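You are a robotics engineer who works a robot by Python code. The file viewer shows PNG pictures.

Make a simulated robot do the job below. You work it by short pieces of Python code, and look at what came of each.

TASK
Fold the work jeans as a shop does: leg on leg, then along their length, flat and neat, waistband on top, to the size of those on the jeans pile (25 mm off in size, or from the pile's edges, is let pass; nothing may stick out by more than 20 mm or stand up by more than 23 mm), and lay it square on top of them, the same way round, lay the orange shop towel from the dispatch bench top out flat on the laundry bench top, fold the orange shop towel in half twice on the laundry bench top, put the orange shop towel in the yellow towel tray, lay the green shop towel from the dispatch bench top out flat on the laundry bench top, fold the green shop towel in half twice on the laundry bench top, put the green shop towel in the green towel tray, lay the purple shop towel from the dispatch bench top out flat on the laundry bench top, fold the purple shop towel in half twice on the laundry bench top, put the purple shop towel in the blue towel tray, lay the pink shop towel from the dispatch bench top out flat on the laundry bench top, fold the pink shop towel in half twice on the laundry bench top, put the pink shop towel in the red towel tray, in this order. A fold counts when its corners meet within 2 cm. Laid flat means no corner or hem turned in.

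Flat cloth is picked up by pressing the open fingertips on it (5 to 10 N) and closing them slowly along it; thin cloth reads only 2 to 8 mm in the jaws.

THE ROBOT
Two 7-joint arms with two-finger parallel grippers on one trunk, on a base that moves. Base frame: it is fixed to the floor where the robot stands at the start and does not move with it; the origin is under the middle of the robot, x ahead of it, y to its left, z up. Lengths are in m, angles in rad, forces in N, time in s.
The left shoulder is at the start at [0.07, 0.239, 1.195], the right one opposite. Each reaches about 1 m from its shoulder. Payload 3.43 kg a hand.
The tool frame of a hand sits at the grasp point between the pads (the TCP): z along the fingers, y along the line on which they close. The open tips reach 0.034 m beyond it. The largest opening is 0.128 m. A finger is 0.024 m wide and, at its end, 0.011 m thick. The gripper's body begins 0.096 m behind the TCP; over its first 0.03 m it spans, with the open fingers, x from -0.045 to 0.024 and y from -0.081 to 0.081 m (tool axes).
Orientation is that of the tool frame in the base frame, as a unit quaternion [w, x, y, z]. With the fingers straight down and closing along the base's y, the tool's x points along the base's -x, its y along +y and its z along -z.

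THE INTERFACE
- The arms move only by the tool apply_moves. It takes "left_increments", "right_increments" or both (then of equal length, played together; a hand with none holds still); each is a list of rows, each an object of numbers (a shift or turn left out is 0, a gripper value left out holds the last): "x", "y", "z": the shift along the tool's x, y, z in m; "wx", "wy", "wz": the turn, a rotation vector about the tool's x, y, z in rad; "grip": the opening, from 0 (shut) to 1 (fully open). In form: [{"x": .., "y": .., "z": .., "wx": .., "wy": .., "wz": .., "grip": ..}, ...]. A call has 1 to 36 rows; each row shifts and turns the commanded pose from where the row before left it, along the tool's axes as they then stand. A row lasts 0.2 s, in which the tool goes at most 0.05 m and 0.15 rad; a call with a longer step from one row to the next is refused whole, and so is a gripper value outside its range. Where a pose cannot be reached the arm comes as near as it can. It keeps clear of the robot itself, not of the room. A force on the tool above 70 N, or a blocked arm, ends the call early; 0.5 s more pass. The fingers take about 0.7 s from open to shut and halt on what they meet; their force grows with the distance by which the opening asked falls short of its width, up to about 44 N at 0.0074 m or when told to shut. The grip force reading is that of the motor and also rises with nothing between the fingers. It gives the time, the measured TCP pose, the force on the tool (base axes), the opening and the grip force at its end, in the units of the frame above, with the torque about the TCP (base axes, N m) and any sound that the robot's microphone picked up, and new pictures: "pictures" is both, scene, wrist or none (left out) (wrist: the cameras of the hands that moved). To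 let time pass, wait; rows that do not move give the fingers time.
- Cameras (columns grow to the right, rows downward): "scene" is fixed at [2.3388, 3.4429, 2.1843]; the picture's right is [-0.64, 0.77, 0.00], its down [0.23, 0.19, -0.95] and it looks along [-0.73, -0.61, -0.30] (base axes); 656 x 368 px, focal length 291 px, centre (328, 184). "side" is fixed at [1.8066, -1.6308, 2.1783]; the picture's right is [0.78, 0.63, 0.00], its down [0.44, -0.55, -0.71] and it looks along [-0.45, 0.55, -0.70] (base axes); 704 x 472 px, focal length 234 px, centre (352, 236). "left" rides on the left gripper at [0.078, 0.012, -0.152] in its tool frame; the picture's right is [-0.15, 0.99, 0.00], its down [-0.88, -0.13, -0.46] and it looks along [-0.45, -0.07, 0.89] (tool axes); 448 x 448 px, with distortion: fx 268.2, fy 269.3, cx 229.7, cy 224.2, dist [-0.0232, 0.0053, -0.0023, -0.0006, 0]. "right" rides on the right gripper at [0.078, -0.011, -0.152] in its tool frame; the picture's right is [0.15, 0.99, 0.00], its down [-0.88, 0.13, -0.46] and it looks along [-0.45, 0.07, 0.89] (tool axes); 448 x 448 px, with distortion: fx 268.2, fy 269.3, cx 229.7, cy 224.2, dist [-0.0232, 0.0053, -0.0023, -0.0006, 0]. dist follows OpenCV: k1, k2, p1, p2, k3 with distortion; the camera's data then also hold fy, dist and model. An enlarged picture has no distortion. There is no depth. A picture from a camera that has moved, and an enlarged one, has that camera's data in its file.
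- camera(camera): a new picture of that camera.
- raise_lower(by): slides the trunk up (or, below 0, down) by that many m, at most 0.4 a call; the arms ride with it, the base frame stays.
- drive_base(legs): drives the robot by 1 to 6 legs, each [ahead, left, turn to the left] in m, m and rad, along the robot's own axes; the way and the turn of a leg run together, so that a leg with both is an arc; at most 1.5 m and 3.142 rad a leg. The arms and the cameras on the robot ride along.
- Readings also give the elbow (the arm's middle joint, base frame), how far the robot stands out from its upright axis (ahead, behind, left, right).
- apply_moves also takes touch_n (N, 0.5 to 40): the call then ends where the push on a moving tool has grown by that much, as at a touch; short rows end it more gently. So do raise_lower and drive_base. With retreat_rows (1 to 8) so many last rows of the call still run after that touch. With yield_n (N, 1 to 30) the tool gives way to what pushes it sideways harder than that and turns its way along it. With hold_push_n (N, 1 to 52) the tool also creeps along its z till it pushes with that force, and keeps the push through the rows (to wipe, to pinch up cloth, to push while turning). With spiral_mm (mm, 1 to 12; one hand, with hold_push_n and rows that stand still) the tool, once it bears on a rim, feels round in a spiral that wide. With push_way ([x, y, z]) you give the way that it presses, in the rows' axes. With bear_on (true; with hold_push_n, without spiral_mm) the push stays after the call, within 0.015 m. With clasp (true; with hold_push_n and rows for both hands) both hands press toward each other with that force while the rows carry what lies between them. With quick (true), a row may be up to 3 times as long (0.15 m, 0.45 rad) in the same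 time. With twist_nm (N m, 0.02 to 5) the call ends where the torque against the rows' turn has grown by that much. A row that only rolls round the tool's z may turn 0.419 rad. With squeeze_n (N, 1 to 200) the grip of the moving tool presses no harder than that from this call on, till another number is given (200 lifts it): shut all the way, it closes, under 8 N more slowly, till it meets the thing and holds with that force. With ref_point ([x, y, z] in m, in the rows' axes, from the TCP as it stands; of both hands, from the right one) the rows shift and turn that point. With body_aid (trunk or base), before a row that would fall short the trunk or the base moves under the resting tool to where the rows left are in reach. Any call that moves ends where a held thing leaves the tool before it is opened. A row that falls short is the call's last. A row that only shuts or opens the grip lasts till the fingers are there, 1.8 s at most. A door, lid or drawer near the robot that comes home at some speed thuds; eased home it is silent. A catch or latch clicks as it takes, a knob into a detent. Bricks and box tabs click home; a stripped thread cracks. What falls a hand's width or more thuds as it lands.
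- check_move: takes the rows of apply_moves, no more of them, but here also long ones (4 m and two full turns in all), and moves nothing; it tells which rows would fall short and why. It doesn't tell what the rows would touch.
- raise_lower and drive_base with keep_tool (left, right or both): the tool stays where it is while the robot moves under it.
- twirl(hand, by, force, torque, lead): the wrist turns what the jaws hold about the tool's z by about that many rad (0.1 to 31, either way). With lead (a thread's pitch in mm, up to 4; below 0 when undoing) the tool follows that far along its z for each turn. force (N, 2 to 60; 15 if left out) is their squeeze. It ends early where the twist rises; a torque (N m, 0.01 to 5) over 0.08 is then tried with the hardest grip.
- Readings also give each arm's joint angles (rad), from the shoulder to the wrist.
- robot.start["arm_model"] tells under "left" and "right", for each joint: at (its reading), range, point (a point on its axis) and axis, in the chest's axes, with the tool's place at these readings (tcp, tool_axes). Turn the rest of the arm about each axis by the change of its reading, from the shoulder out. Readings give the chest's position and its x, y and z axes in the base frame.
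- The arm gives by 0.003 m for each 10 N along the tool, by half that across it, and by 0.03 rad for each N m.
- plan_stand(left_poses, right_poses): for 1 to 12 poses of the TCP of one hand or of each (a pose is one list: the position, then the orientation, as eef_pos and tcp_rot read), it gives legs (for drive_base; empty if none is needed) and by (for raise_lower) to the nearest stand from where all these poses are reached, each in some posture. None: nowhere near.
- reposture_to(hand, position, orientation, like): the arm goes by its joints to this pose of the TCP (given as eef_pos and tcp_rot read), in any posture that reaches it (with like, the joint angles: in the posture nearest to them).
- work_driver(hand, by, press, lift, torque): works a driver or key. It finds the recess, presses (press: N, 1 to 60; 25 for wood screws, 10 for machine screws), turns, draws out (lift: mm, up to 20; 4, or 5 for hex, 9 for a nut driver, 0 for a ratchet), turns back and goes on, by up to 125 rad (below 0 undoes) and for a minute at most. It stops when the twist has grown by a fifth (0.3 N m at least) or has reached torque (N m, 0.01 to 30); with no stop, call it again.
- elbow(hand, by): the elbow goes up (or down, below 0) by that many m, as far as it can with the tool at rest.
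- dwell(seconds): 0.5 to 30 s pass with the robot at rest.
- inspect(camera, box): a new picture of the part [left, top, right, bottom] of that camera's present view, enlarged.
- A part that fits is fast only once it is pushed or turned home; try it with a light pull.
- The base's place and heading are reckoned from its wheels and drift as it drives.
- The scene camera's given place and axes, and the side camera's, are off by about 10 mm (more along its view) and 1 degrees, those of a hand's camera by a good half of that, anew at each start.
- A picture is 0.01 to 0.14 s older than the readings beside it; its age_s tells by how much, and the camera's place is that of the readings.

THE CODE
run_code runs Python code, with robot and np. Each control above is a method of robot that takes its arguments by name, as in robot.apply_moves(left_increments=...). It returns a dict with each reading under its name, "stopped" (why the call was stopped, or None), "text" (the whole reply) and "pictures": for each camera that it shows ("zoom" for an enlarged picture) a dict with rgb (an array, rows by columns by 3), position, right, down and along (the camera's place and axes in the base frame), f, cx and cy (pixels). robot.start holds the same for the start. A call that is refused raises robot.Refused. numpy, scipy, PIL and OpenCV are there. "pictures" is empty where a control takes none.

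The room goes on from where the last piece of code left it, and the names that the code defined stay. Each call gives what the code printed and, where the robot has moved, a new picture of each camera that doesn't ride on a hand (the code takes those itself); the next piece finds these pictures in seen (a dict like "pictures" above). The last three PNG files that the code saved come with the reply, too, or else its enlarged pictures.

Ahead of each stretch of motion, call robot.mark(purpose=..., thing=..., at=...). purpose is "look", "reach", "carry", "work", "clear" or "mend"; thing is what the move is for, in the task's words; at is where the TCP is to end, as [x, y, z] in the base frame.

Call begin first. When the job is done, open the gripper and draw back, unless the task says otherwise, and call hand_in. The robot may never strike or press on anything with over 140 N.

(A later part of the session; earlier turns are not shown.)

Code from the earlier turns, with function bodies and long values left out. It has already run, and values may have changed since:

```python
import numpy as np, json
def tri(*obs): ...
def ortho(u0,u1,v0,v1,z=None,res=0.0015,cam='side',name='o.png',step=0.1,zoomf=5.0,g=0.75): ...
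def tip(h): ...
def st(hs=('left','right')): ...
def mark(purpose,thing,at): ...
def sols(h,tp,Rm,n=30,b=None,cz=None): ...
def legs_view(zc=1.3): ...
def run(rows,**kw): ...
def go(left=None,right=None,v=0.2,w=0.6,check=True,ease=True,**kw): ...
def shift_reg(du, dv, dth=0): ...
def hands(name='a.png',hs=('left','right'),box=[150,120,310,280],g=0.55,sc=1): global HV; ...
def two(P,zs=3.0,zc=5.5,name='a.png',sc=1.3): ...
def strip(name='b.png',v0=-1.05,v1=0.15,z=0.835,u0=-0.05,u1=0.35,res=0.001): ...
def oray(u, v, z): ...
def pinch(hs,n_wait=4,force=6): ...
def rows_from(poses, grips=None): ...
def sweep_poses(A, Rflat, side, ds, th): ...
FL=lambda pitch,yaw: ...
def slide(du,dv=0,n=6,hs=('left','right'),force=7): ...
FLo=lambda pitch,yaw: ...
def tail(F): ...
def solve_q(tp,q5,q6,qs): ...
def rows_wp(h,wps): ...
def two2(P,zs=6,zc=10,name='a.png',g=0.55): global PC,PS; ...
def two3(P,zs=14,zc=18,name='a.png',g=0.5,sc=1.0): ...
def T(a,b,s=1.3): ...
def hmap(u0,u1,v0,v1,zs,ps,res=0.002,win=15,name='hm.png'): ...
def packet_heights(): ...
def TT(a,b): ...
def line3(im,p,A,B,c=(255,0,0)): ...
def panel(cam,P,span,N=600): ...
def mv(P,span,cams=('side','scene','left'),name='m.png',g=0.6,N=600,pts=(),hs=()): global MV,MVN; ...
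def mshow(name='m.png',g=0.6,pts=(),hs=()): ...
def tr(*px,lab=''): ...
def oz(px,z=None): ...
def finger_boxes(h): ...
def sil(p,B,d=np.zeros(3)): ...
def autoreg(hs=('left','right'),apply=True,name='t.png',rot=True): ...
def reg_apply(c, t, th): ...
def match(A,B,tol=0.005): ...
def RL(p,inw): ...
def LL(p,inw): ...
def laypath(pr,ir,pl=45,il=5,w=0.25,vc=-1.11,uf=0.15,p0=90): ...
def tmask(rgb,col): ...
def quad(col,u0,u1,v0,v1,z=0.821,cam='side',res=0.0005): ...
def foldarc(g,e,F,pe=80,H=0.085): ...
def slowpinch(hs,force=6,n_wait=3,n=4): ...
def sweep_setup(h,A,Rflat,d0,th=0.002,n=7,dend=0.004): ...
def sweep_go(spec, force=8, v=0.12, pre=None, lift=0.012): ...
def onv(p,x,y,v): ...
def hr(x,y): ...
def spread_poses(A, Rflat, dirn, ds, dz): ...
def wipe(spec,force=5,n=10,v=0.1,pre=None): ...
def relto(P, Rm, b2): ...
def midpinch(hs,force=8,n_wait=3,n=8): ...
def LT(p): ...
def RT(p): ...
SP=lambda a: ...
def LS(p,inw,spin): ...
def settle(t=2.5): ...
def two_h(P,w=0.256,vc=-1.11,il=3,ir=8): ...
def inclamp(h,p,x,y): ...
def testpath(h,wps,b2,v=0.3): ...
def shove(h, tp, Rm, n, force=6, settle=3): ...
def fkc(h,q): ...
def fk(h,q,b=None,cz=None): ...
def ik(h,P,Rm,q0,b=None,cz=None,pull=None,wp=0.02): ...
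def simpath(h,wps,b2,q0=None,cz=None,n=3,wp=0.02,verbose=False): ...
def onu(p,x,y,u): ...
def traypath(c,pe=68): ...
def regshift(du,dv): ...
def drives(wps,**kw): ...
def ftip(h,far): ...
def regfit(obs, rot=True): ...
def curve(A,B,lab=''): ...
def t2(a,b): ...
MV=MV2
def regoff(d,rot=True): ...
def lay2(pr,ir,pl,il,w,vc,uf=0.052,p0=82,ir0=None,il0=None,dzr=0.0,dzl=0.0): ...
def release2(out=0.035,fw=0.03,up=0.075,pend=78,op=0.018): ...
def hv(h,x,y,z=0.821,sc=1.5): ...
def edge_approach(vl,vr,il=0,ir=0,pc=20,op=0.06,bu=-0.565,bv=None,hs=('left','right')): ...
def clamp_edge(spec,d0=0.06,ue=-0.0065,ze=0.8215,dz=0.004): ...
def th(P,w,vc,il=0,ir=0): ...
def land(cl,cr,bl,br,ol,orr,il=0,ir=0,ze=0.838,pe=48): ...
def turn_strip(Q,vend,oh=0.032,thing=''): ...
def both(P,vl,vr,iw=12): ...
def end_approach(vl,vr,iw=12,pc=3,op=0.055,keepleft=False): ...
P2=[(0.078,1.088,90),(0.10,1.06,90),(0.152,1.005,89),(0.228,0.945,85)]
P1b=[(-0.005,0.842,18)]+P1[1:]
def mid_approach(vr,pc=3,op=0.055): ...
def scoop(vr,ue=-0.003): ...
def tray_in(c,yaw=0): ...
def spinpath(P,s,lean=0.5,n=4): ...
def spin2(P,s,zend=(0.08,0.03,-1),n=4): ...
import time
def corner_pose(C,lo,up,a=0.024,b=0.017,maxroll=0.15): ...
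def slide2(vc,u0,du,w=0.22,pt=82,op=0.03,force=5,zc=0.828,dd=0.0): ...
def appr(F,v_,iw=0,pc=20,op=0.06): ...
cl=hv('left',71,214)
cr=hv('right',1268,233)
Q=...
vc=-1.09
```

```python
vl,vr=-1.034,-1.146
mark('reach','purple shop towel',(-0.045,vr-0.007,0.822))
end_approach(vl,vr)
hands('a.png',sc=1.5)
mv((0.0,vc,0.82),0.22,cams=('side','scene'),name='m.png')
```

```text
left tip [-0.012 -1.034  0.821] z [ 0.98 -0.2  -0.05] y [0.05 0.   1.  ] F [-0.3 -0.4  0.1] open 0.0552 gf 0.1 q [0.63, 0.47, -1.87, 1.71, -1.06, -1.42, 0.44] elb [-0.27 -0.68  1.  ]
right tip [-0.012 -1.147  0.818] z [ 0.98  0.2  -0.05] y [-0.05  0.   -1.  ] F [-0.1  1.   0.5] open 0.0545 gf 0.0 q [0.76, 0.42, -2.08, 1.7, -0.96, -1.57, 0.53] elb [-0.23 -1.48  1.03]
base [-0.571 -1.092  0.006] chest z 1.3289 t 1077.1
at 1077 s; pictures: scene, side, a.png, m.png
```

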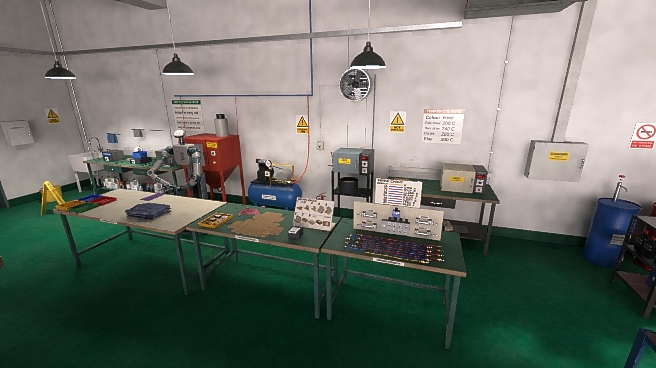

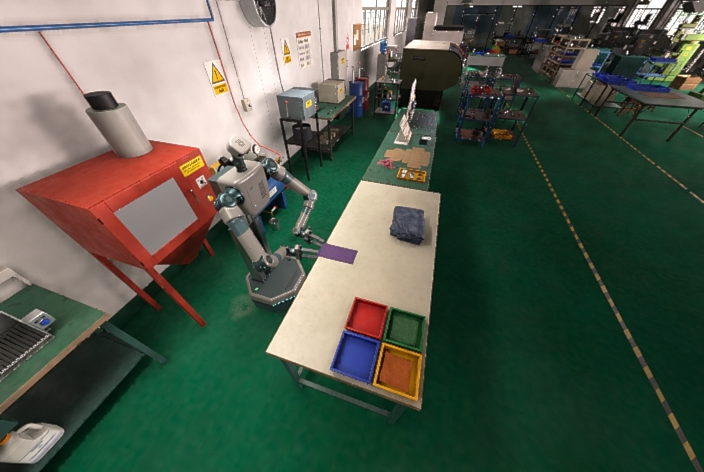

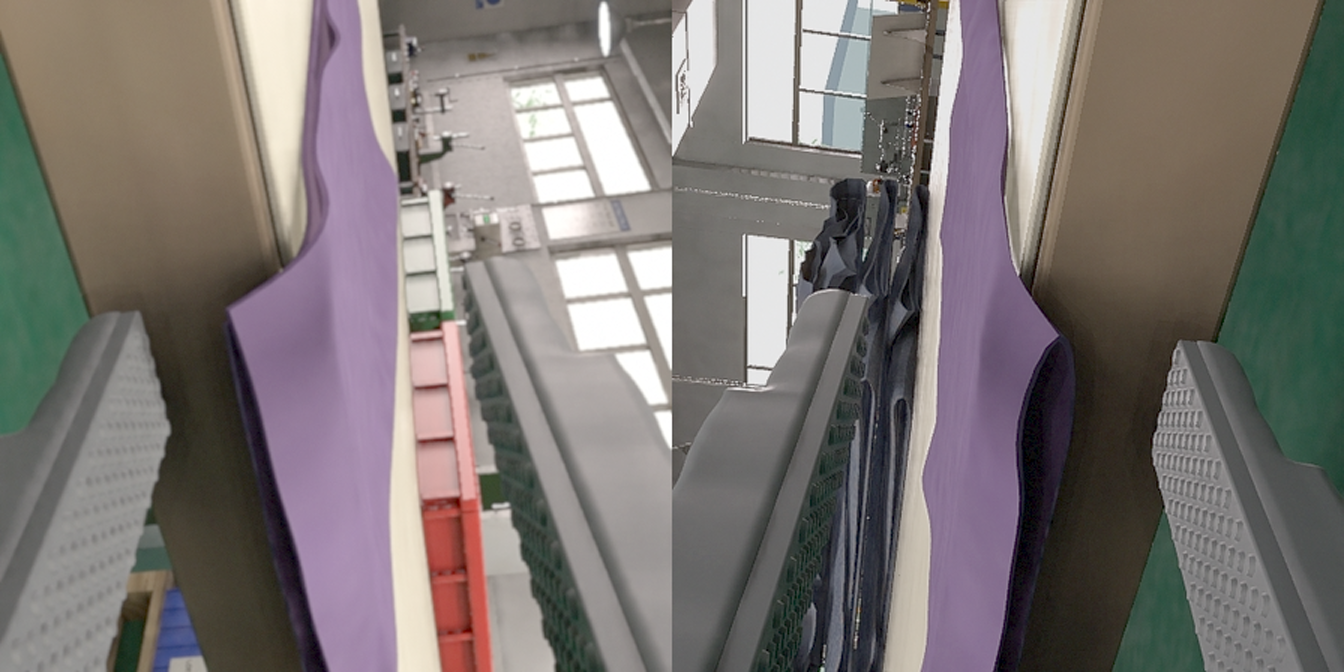

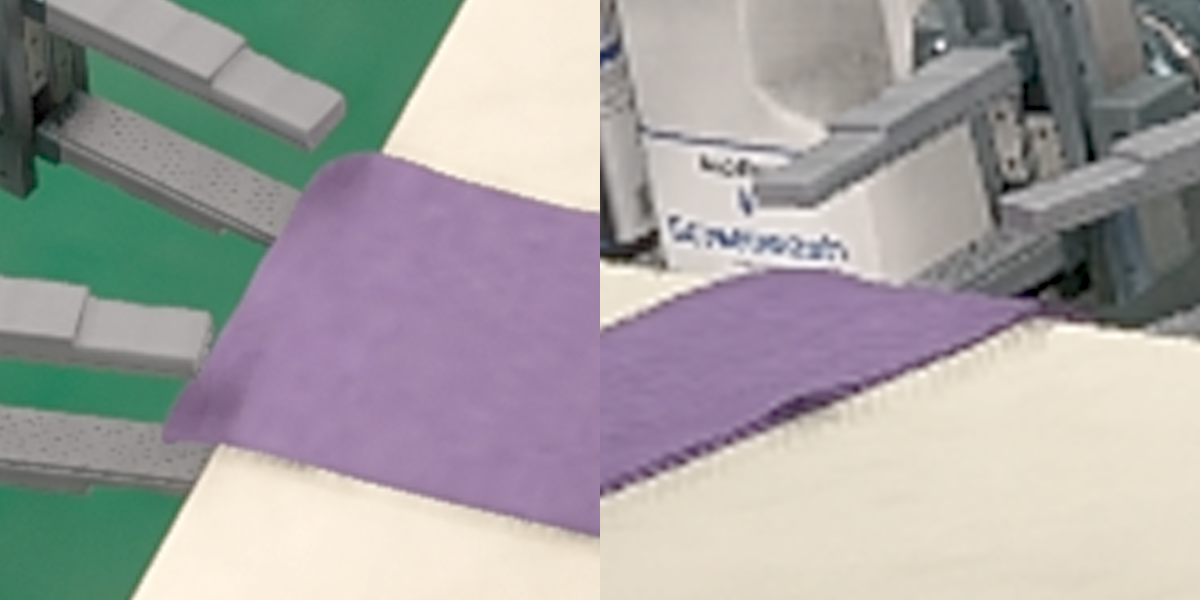

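```python
def scoop2(vl,vr,ue=-0.0045,iw=12):
    P=[(ue-0.002,0.822,2,0.052),(ue,0.829,1,0.043),(ue,0.832,0,0.033),(ue,0.832,0,0.023),(ue-0.001,0.829,0,0.013),(ue-0.001,0.826,0,0.0)]
    W=both(P,vl,vr,iw); rows={h:rows_wp(h,W[h])[h]+[dict(),dict()] for h in W}
    run(rows); st()
mark('work','purple shop towel',(-0.039,vr-0.007,0.826))
scoop2(vl,vr)
hands('a.png',sc=1.5)
ortho(-0.08,0.32,-1.24,-0.94,z=0.822,res=0.0005,step=0.05)
```

```text
left tip [-0.006 -1.034  0.823] z [ 0.98 -0.21  0.  ] y [-0. -0.  1.] F [-0.3 -0.4 -0.4] open 0.0028 gf 44.2 q [0.62, 0.46, -1.87, 1.66, -1.12, -1.43, 0.47] elb [-0.28 -0.69  1.  ]
right tip [-0.006 -1.146  0.823] z [0.98 0.21 0.  ] y [ 0.  0. -1.] F [-1.   1.  -0.5] open 0.0028 gf 44.1 q [0.75, 0.41, -2.08, 1.67, -1.01, -1.57, 0.55] elb [-0.24 -1.47  1.02]
base [-0.571 -1.092  0.006] chest z 1.3289 t 1080.0
at 1080 s; pictures: scene, side, a.png, o.png
```

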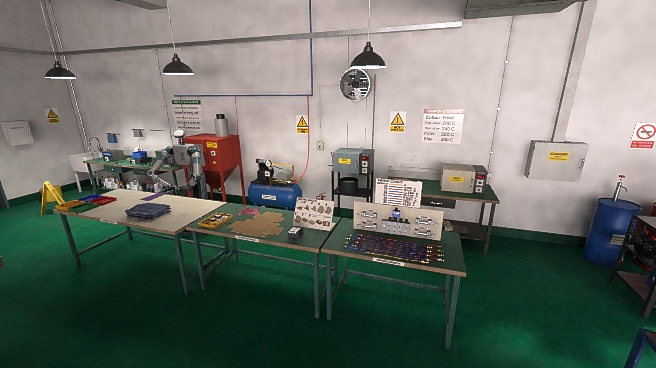

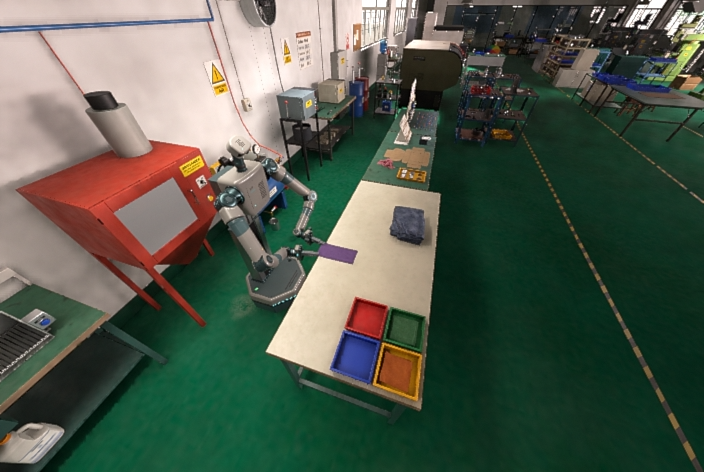

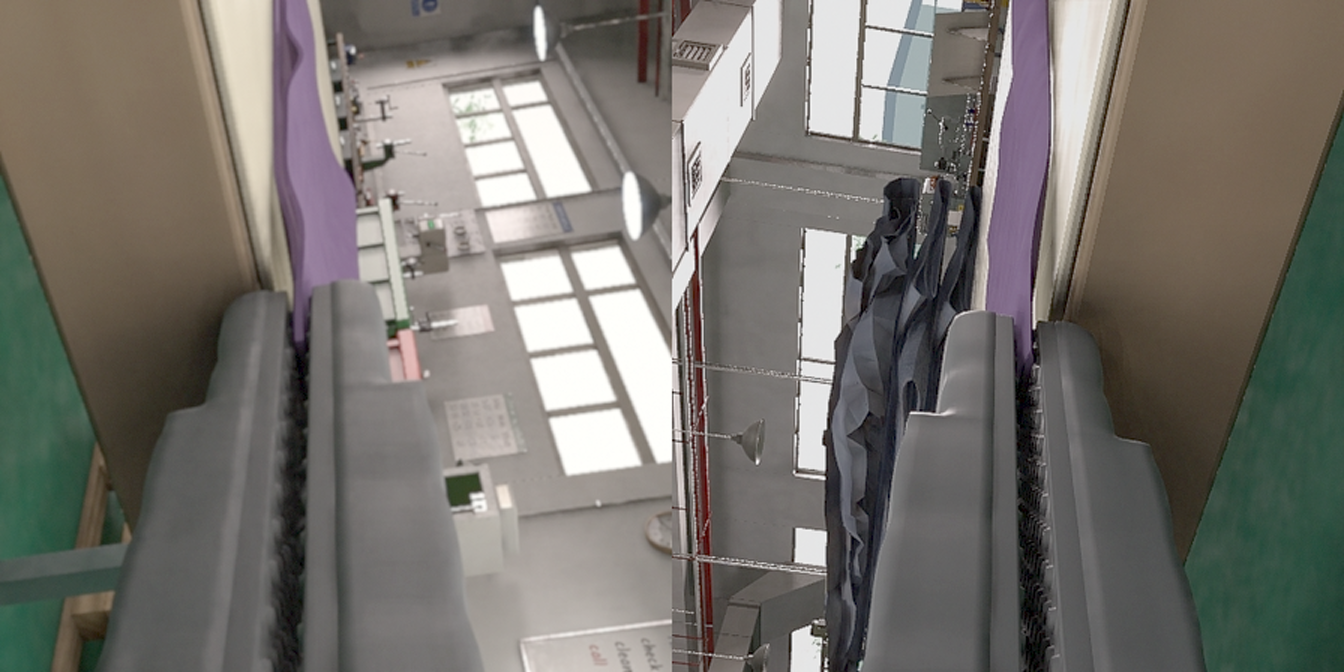

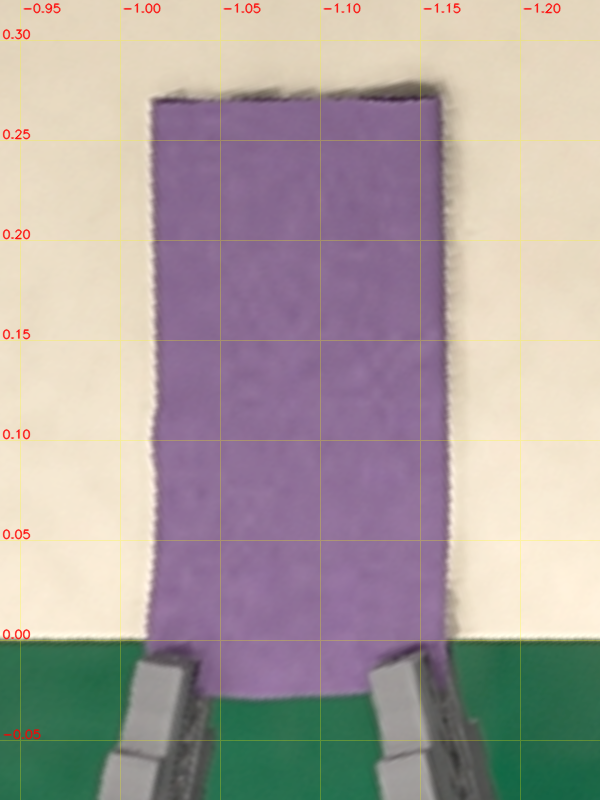

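```python
vc=-1.09; w=0.112
mark('work','purple shop towel',(0.225,vc-w/2,0.979))
go(**th(P1b,w,vc,12,12),v=0.13,w=0.55)
mv((0.06,vc,0.96),0.42,cams=('side','scene'),name='m0.png',N=400)
go(**th(P2,w,vc,12,12),v=0.11,w=0.55); st()
mv((0.15,vc,0.86),0.32,cams=('side','scene'),name='m.png')
hands('a.png',box=[20,40,428,448],sc=1.5)
```

```text
left tip [ 0.228 -1.035  0.943] z [ 0.08 -0.21 -0.98] y [1.   0.   0.08] F [ 0.1 -0.9 -0.3] open 0.0028 gf 44.3 q [1.34, 0.2, -1.4, 0.88, 1.44, -1.32, -0.93] elb [-0.08 -0.79  1.24]
right tip [ 0.229 -1.148  0.942] z [ 0.09  0.21 -0.97] y [-1.    0.   -0.09] F [0.7 0.7 0. ] open 0.0028 gf 44.6 q [1.41, 0.22, -1.59, 0.91, 1.59, -1.23, -0.91] elb [-0.08 -1.39  1.26]
base [-0.571 -1.092  0.006] chest z 1.3267 t 1087.8
at 1088 s; pictures: scene, side, m0.png, m.png, a.png
```

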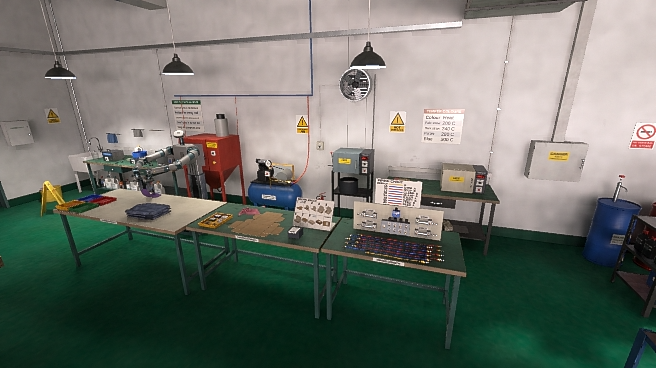

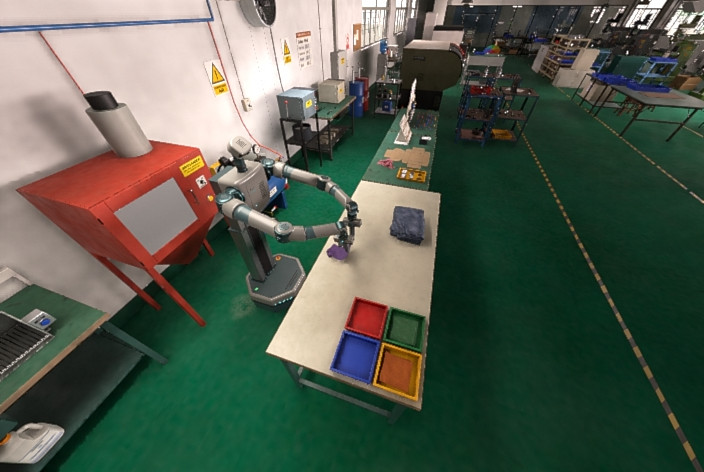

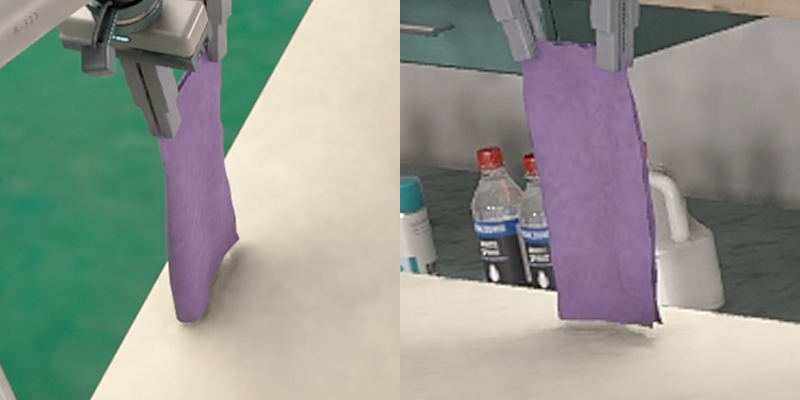

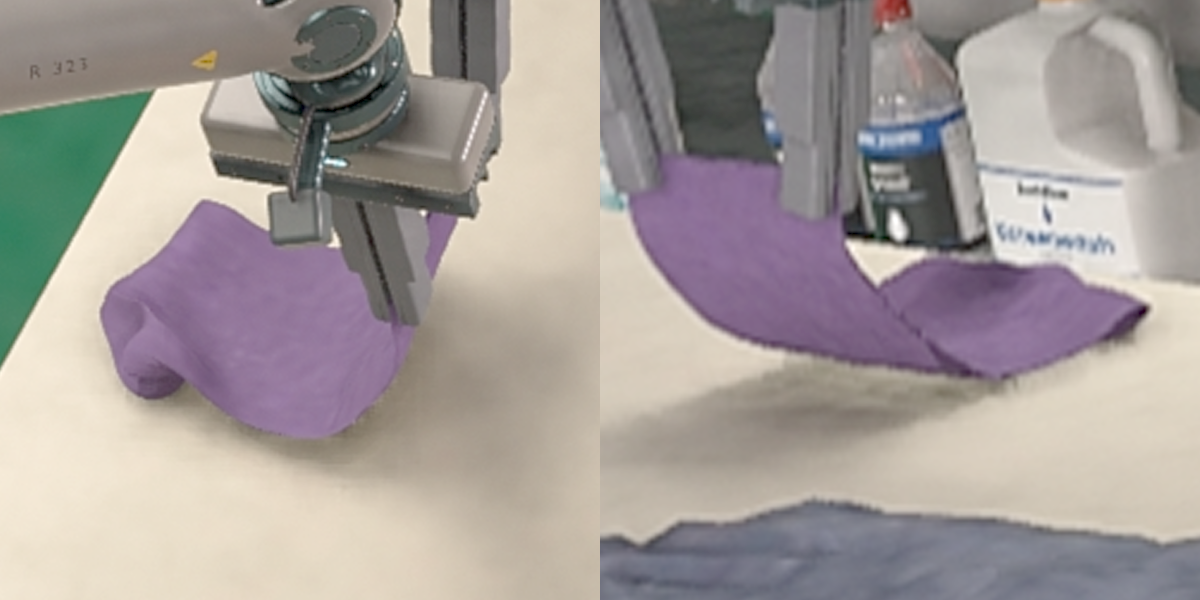

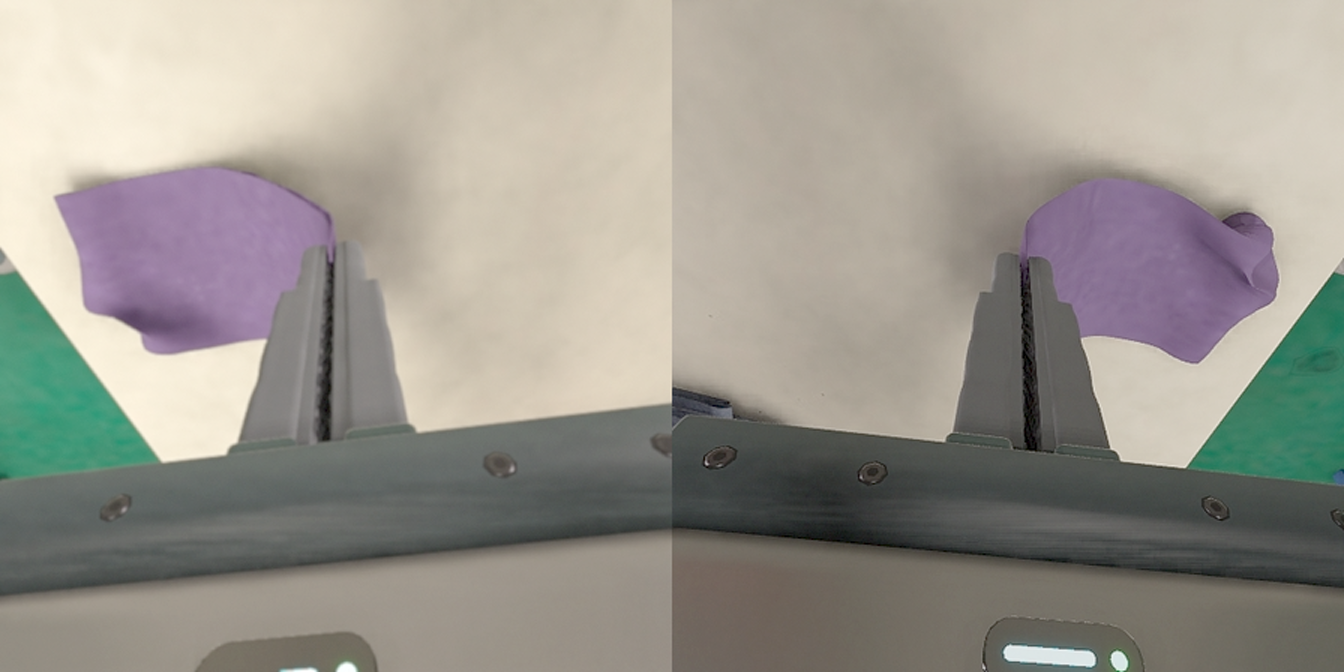

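```python
mark('mend','purple shop towel',(0.05,vc-w/2,1.146))
go(**th([(0.165,1.02,88),(0.09,1.095,90),(0.05,1.113,90)],w,vc,12,12),v=0.13,w=0.55); st()
time.sleep(1.5)
mv((0.05,vc,0.90),0.26,cams=('side','scene'),name='m.png')
hands('a.png',box=[150,110,310,270],sc=1.5)
```

```text
left tip [ 0.047 -1.031  1.116] z [ 0.   -0.21 -0.98] y [ 1. -0.  0.] F [-0.1  0.2  0.2] open 0.0028 gf 43.6 q [1.5, 0.48, -1.33, 1.71, 1.6, -1.58, -0.36] elb [-0.11 -0.68  1.31]
right tip [ 0.048 -1.144  1.113] z [ 0.01  0.2  -0.98] y [-1.    0.   -0.01] F [-0.3 -0.3 -0.9] open 0.0028 gf 43.9 q [1.64, 0.49, -1.54, 1.71, 1.7, -1.43, -0.35] elb [-0.1  -1.5   1.36]
base [-0.571 -1.092  0.006] chest z 1.3318 t 1090.7
at 1093 s; pictures: scene, side, m.png, a.png
```

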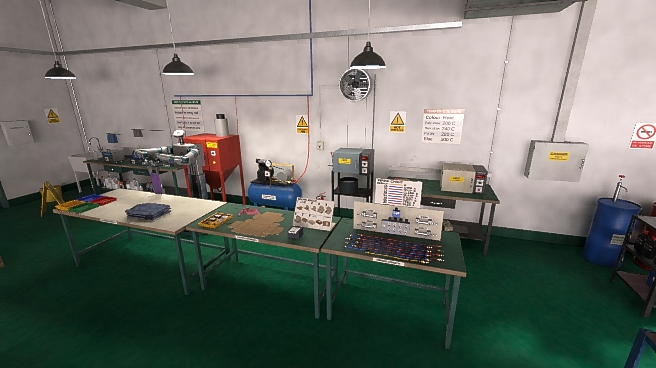

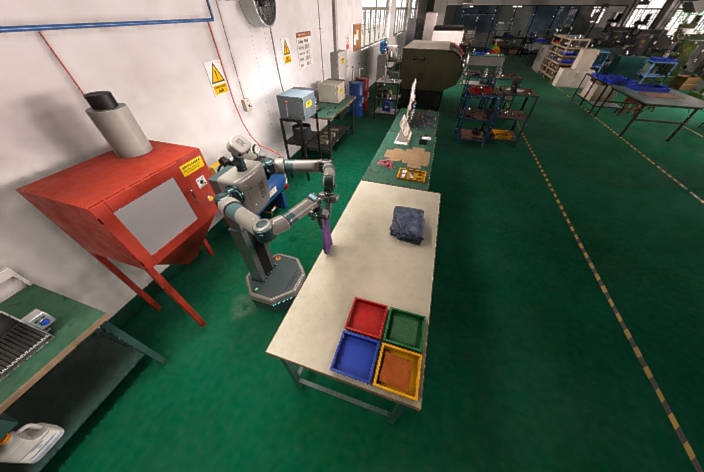

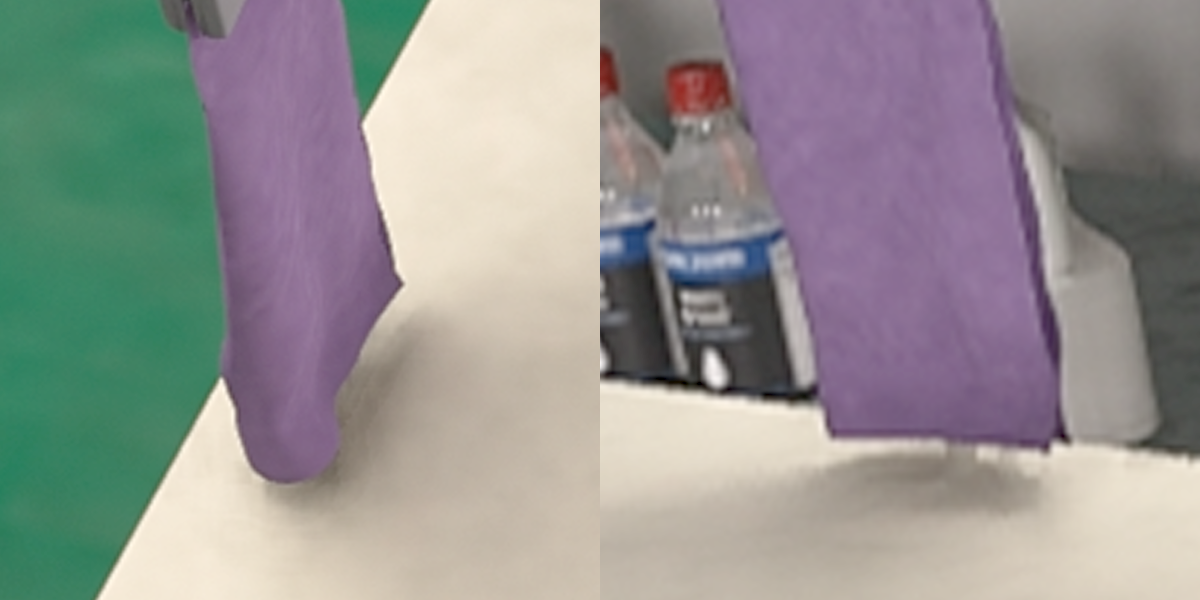

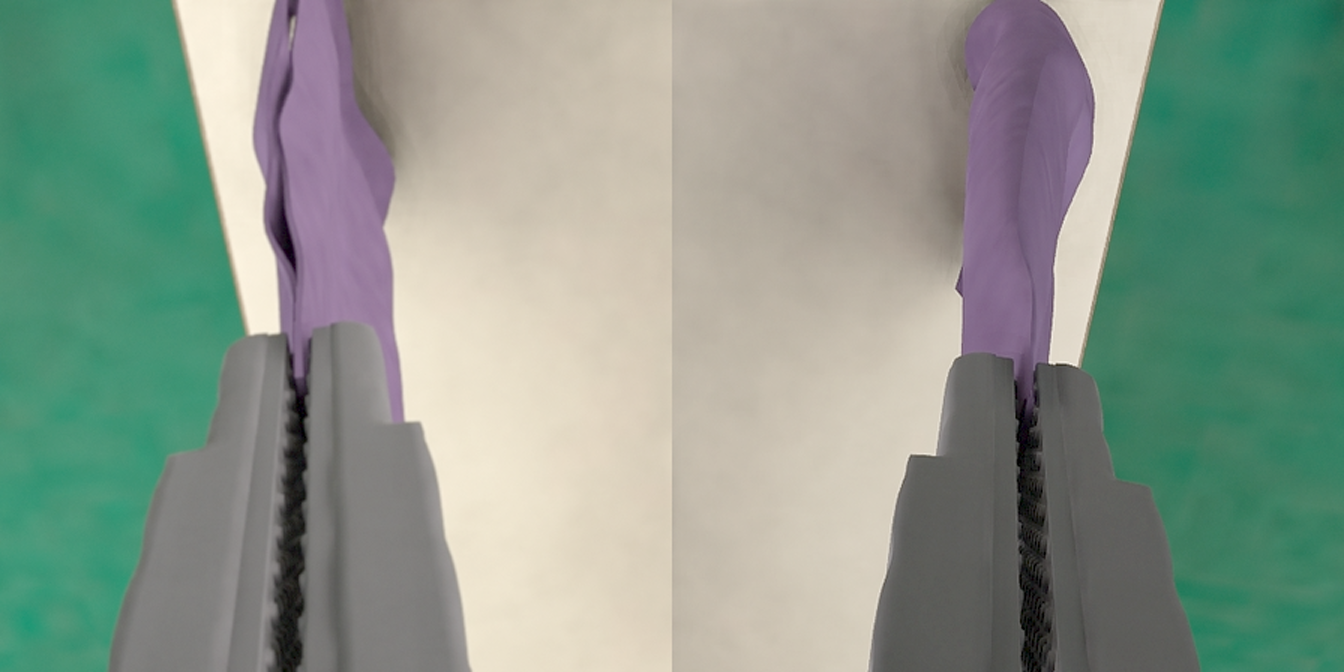

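```python
P3=[(-0.01,1.108,90),(-0.038,1.085,90),(-0.036,1.056,90),(0.02,1.045,90),(0.08,1.035,90),(0.14,1.005,89),(0.19,0.972,87),(0.228,0.945,85)]
go(**th(P3,w,vc,12,12),v=0.10,w=0.55); st()
mv((0.15,vc,0.86),0.32,cams=('side','scene'),name='m.png')
hands('a.png',box=[20,40,428,448],sc=1.5)
```

```text
left tip [ 0.229 -1.037  0.944] z [ 0.09 -0.21 -0.97] y [1.   0.   0.09] F [-0.6  0.6 -1. ] open 0.0028 gf 43.8 q [1.33, 0.2, -1.38, 0.89, 1.41, -1.33, -0.93] elb [-0.09 -0.8   1.23]
right tip [ 0.226 -1.147  0.943] z [ 0.08  0.21 -0.97] y [-1.    0.   -0.08] F [ 0.4 -0.6  0.1] open 0.0028 gf 44.4 q [1.41, 0.22, -1.58, 0.91, 1.58, -1.24, -0.91] elb [-0.08 -1.39  1.26]
base [-0.571 -1.092  0.006] chest z 1.3281 t 1098.4
at 1098 s; pictures: scene, side, m.png, a.png
```

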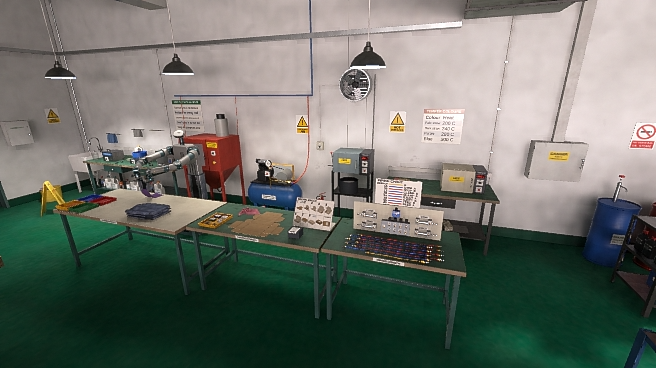

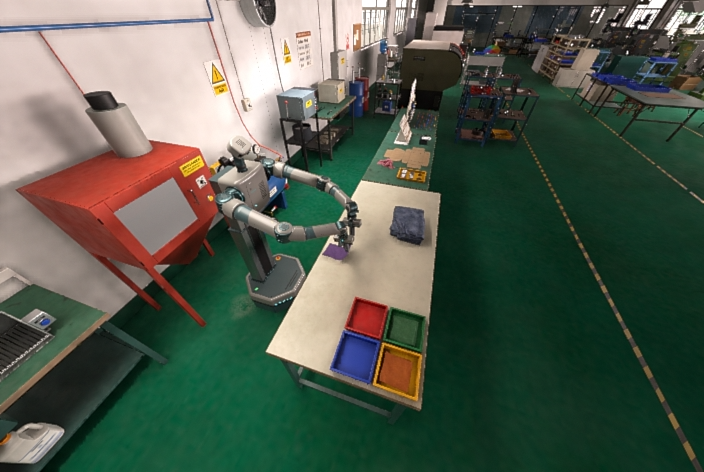

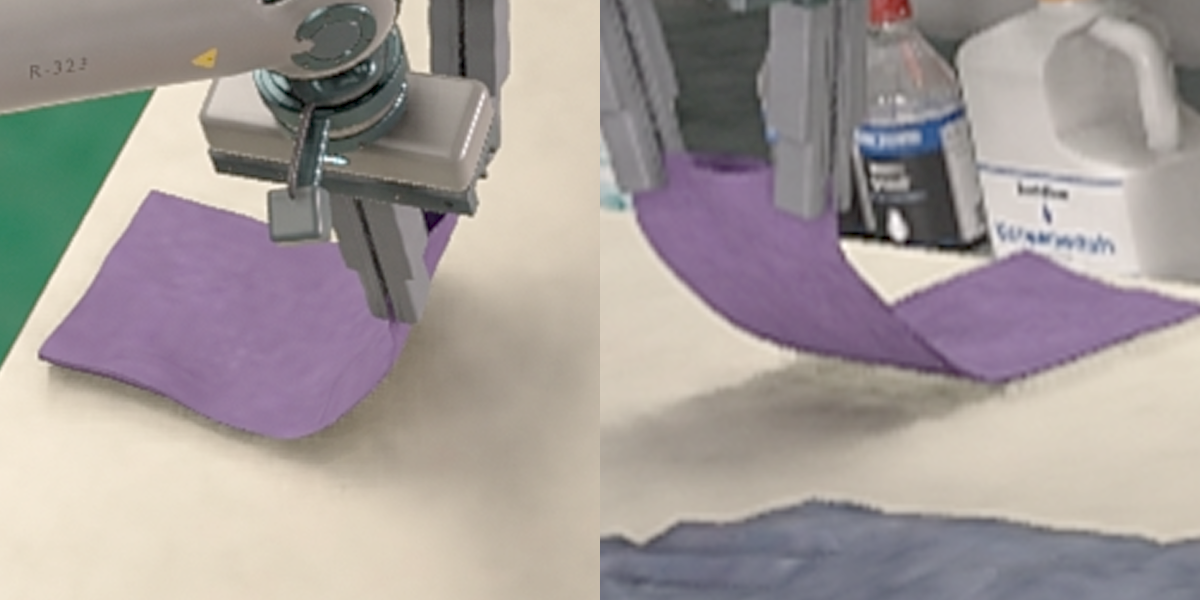

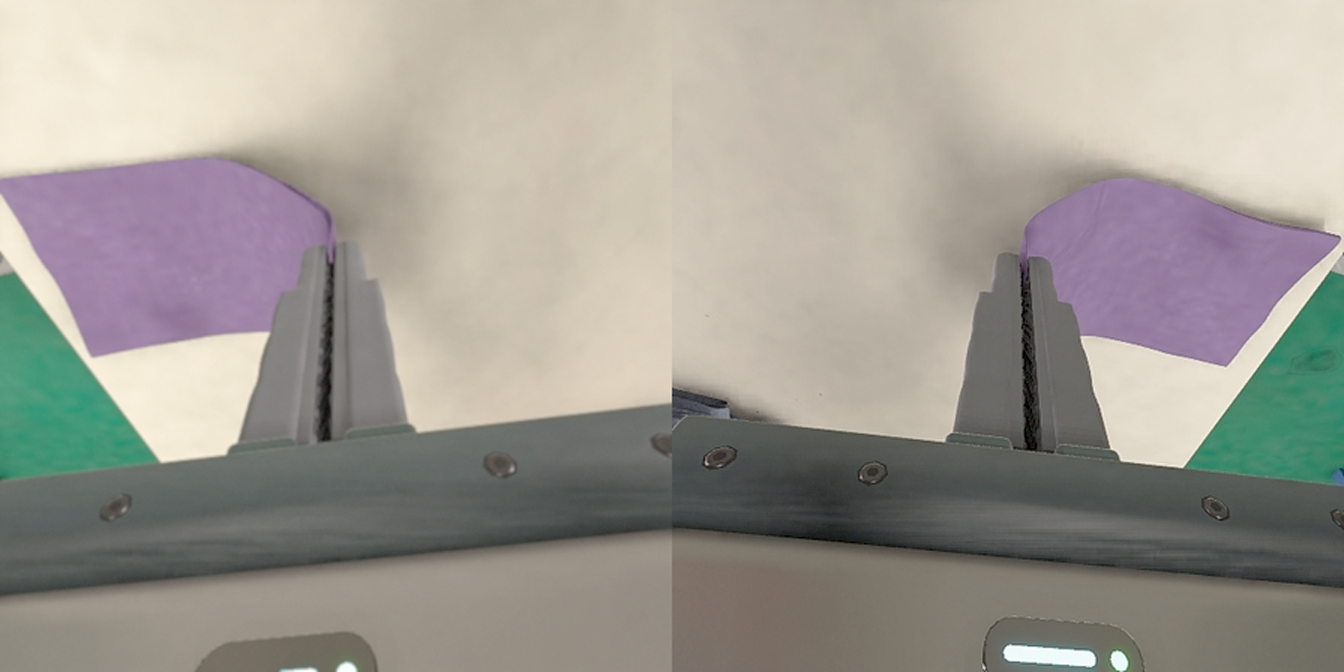

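```python
def hp(h,x,y,sc=1.5):
    p=HV[h]; return (p,(x/sc)%p['rgb'].shape[1],y/sc)
X,e=tri((MV[0],38,356),hp('right',1341,237),hp('left',92,357),(MV[1],1025-600,251)); print('R',np.round(X,4),e)
X,e=tri((MV[0],152,190),hp('right',1228,366)); print('L',np.round(X,4),e, np.round(oz((152,190),0.823),4))
```

```text
R [ 0.0222 -1.1508  0.8364] [0.0001, 0.0006, 0.0012, 0.0008]
L [ 0.0309 -1.0105  0.827 ] [0.0011, 0.0011] [ 0.0289 -1.0055  0.823 ]
at 1098 s; pictures: none, as the robot has not moved
```

```python
mark('work','purple shop towel',(0.023,-1.143,0.865))
land((0.030,-1.008),(0.021,-1.153),0.019,0.019,0.019,0.017,12,12,ze=0.842)
mv((0.09,vc,0.83),0.26,cams=('side','scene'),name='m.png')
hands('a.png',box=[130,110,330,310],sc=1.5)
```

```text
left tip [ 0.052 -1.027  0.842] z [ 0.65 -0.21 -0.73] y [ 0.75 -0.    0.66] F [0.4 0.4 0.2] open 0.0028 gf 44.1 q [0.95, 0.58, -1.61, 1.97, 0.2, -1.18, -0.01] elb [-0.19 -0.65  1.1 ]
right tip [ 0.044 -1.135  0.844] z [ 0.65  0.21 -0.73] y [-0.74  0.   -0.67] F [ 1.1 -0.   0.8] open 0.0028 gf 44.3 q [1.1, 0.52, -1.81, 1.98, 0.2, -1.2, 0.19] elb [-0.16 -1.51  1.14]
base [-0.571 -1.092  0.006] chest z 1.3251 t 1101.5
at 1101 s; pictures: scene, side, m.png, a.png
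```

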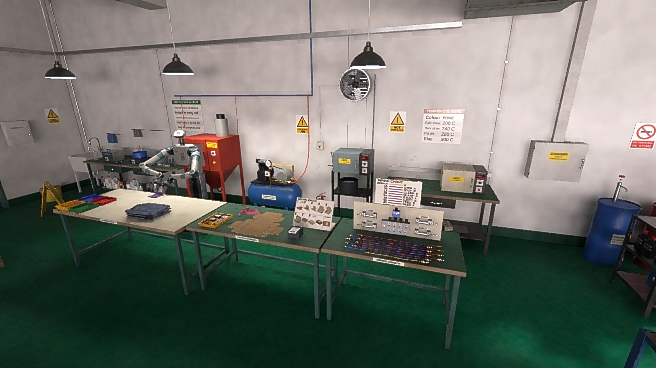

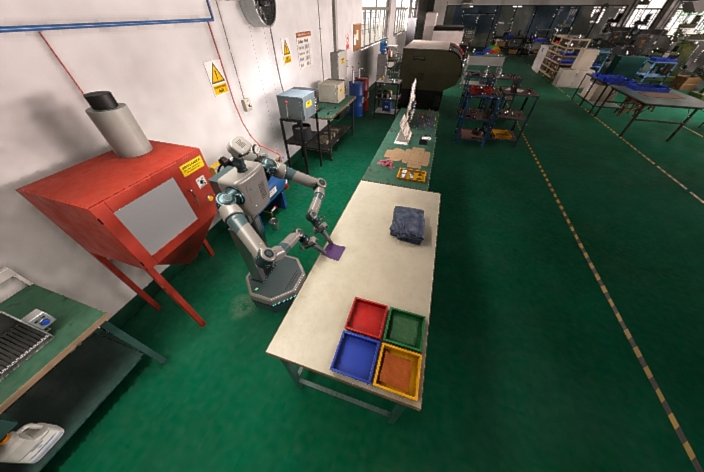

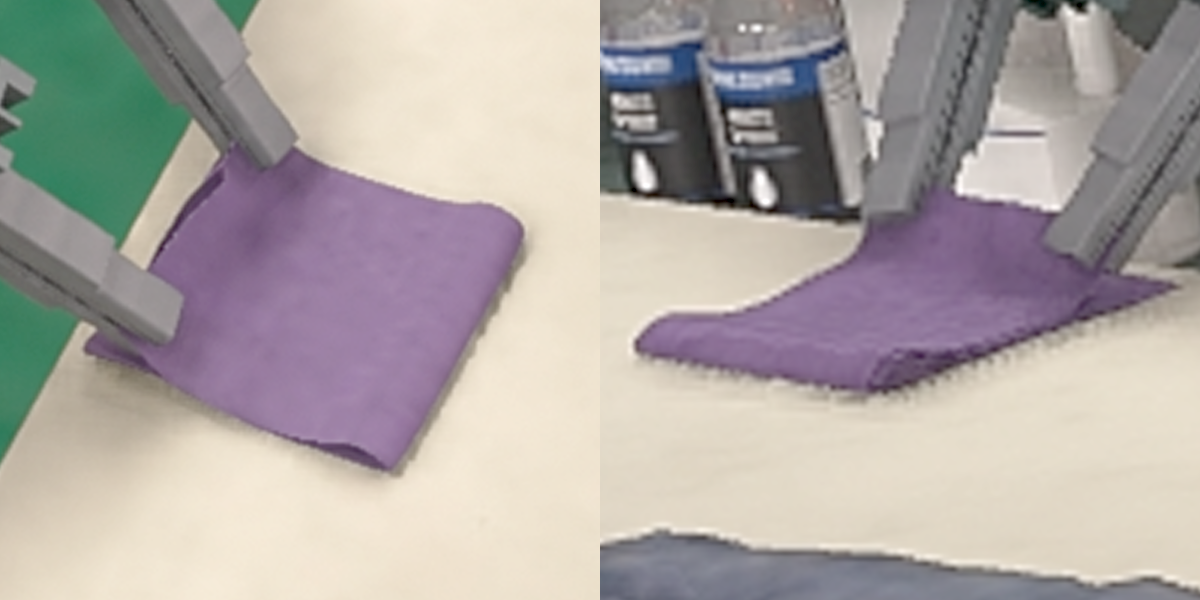

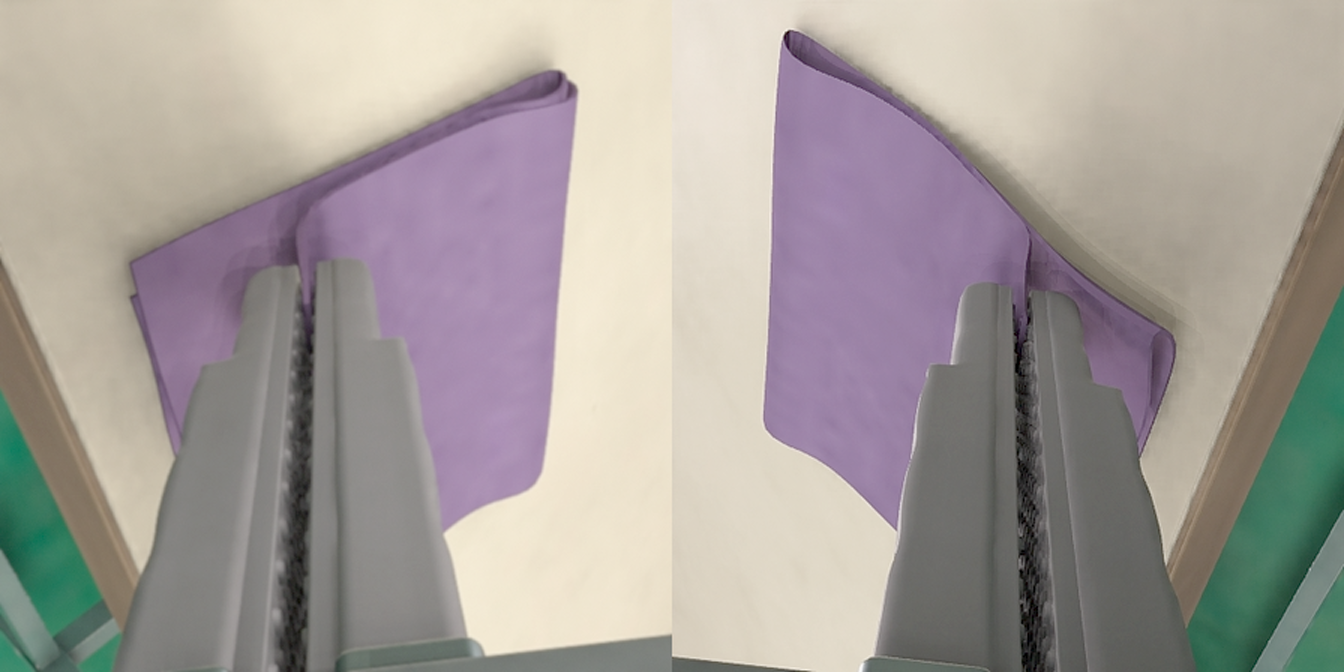

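```python
print('L2',np.round(hv('left',131,262,0.824),4),'L1',np.round(hv('left',131,296,0.821),4))
X,e=tri((MV[0],84,349),hp('right',1172,336)); print('R',np.round(X,4),e)
X,e=tri((MV[1],1178-600,286),hp('left',131,262)); print('L',np.round(X,4),e)
print(tip('left'),tip('right'))
mv((0.03,-1.145,0.83),0.08,cams=('side','right'),name='m.png')
```

```text
L2 [ 0.0262 -1.0053  0.824 ] L1 [ 0.0252 -1.0141  0.821 ]
R [ 0.0125 -1.146   0.8309] [0.0006, 0.0006]
L [ 0.026  -1.005   0.8233] [0.0007, 0.0007]
[ 0.05212148 -1.02730873  0.84233132] [ 0.04374438 -1.13524998  0.84435634]
at 1101 s; pictures: m.png
```

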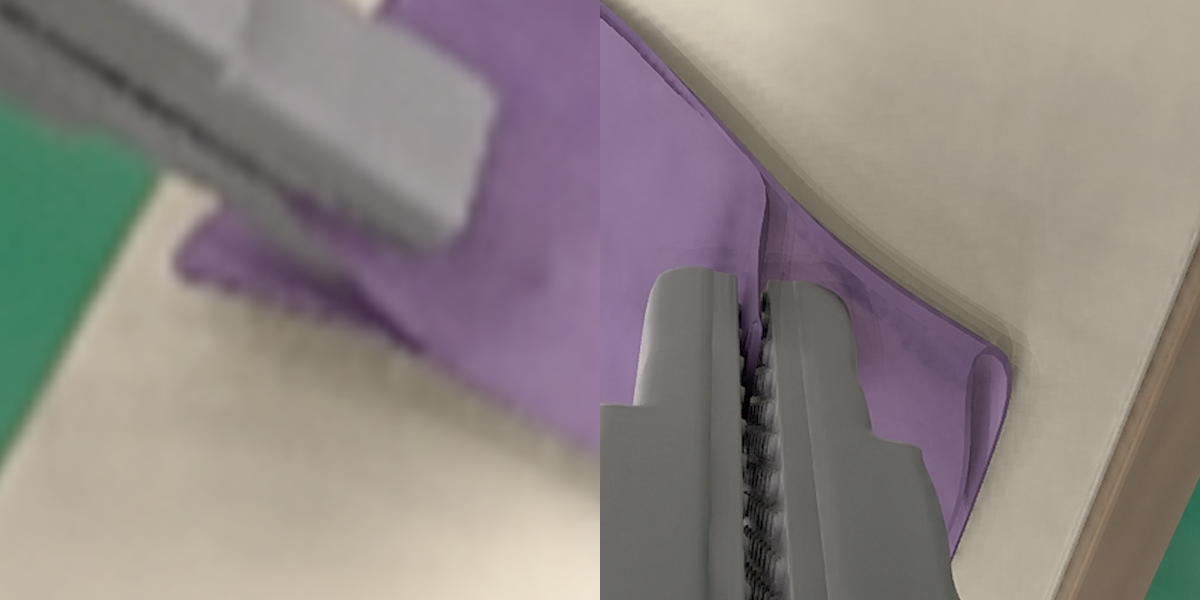

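```python
go(left=[((0.047,-1.026,0.838),LL(48,12),None)],right=[((0.034,-1.133,0.839),RL(48,12),None)],v=0.04)
hands('a0.png',box=[130,110,330,310],sc=1.0)
mark('clear','purple shop towel',(0.057,-1.15,0.947))
release2(); st()
mv((0.09,-1.08,0.83),0.24,cams=('side','scene'),name='m.png')
hands('a.png',box=[90,60,370,340],sc=1.5)
```

```text
left tip [ 0.075 -1.008  0.91 ] z [ 0.21  0.   -0.98] y [0.98 0.   0.21] F [0.4 0.3 0. ] open 0.0297 gf 0.0 q [1.26, 0.44, -1.52, 1.71, 1.07, -1.47, -0.29] elb [-0.12 -0.7   1.2 ]
right tip [ 0.066 -1.148  0.913] z [ 0.2   0.   -0.98] y [-0.98 -0.   -0.2 ] F [ 0.9 -0.1 -0.9] open 0.0294 gf 0.0 q [1.39, 0.39, -1.7, 1.72, 1.16, -1.36, -0.18] elb [-0.1  -1.46  1.24]
base [-0.571 -1.092  0.006] chest z 1.3243 t 1104.9
at 1105 s; pictures: scene, side, a0.png, m.png, a.png
```

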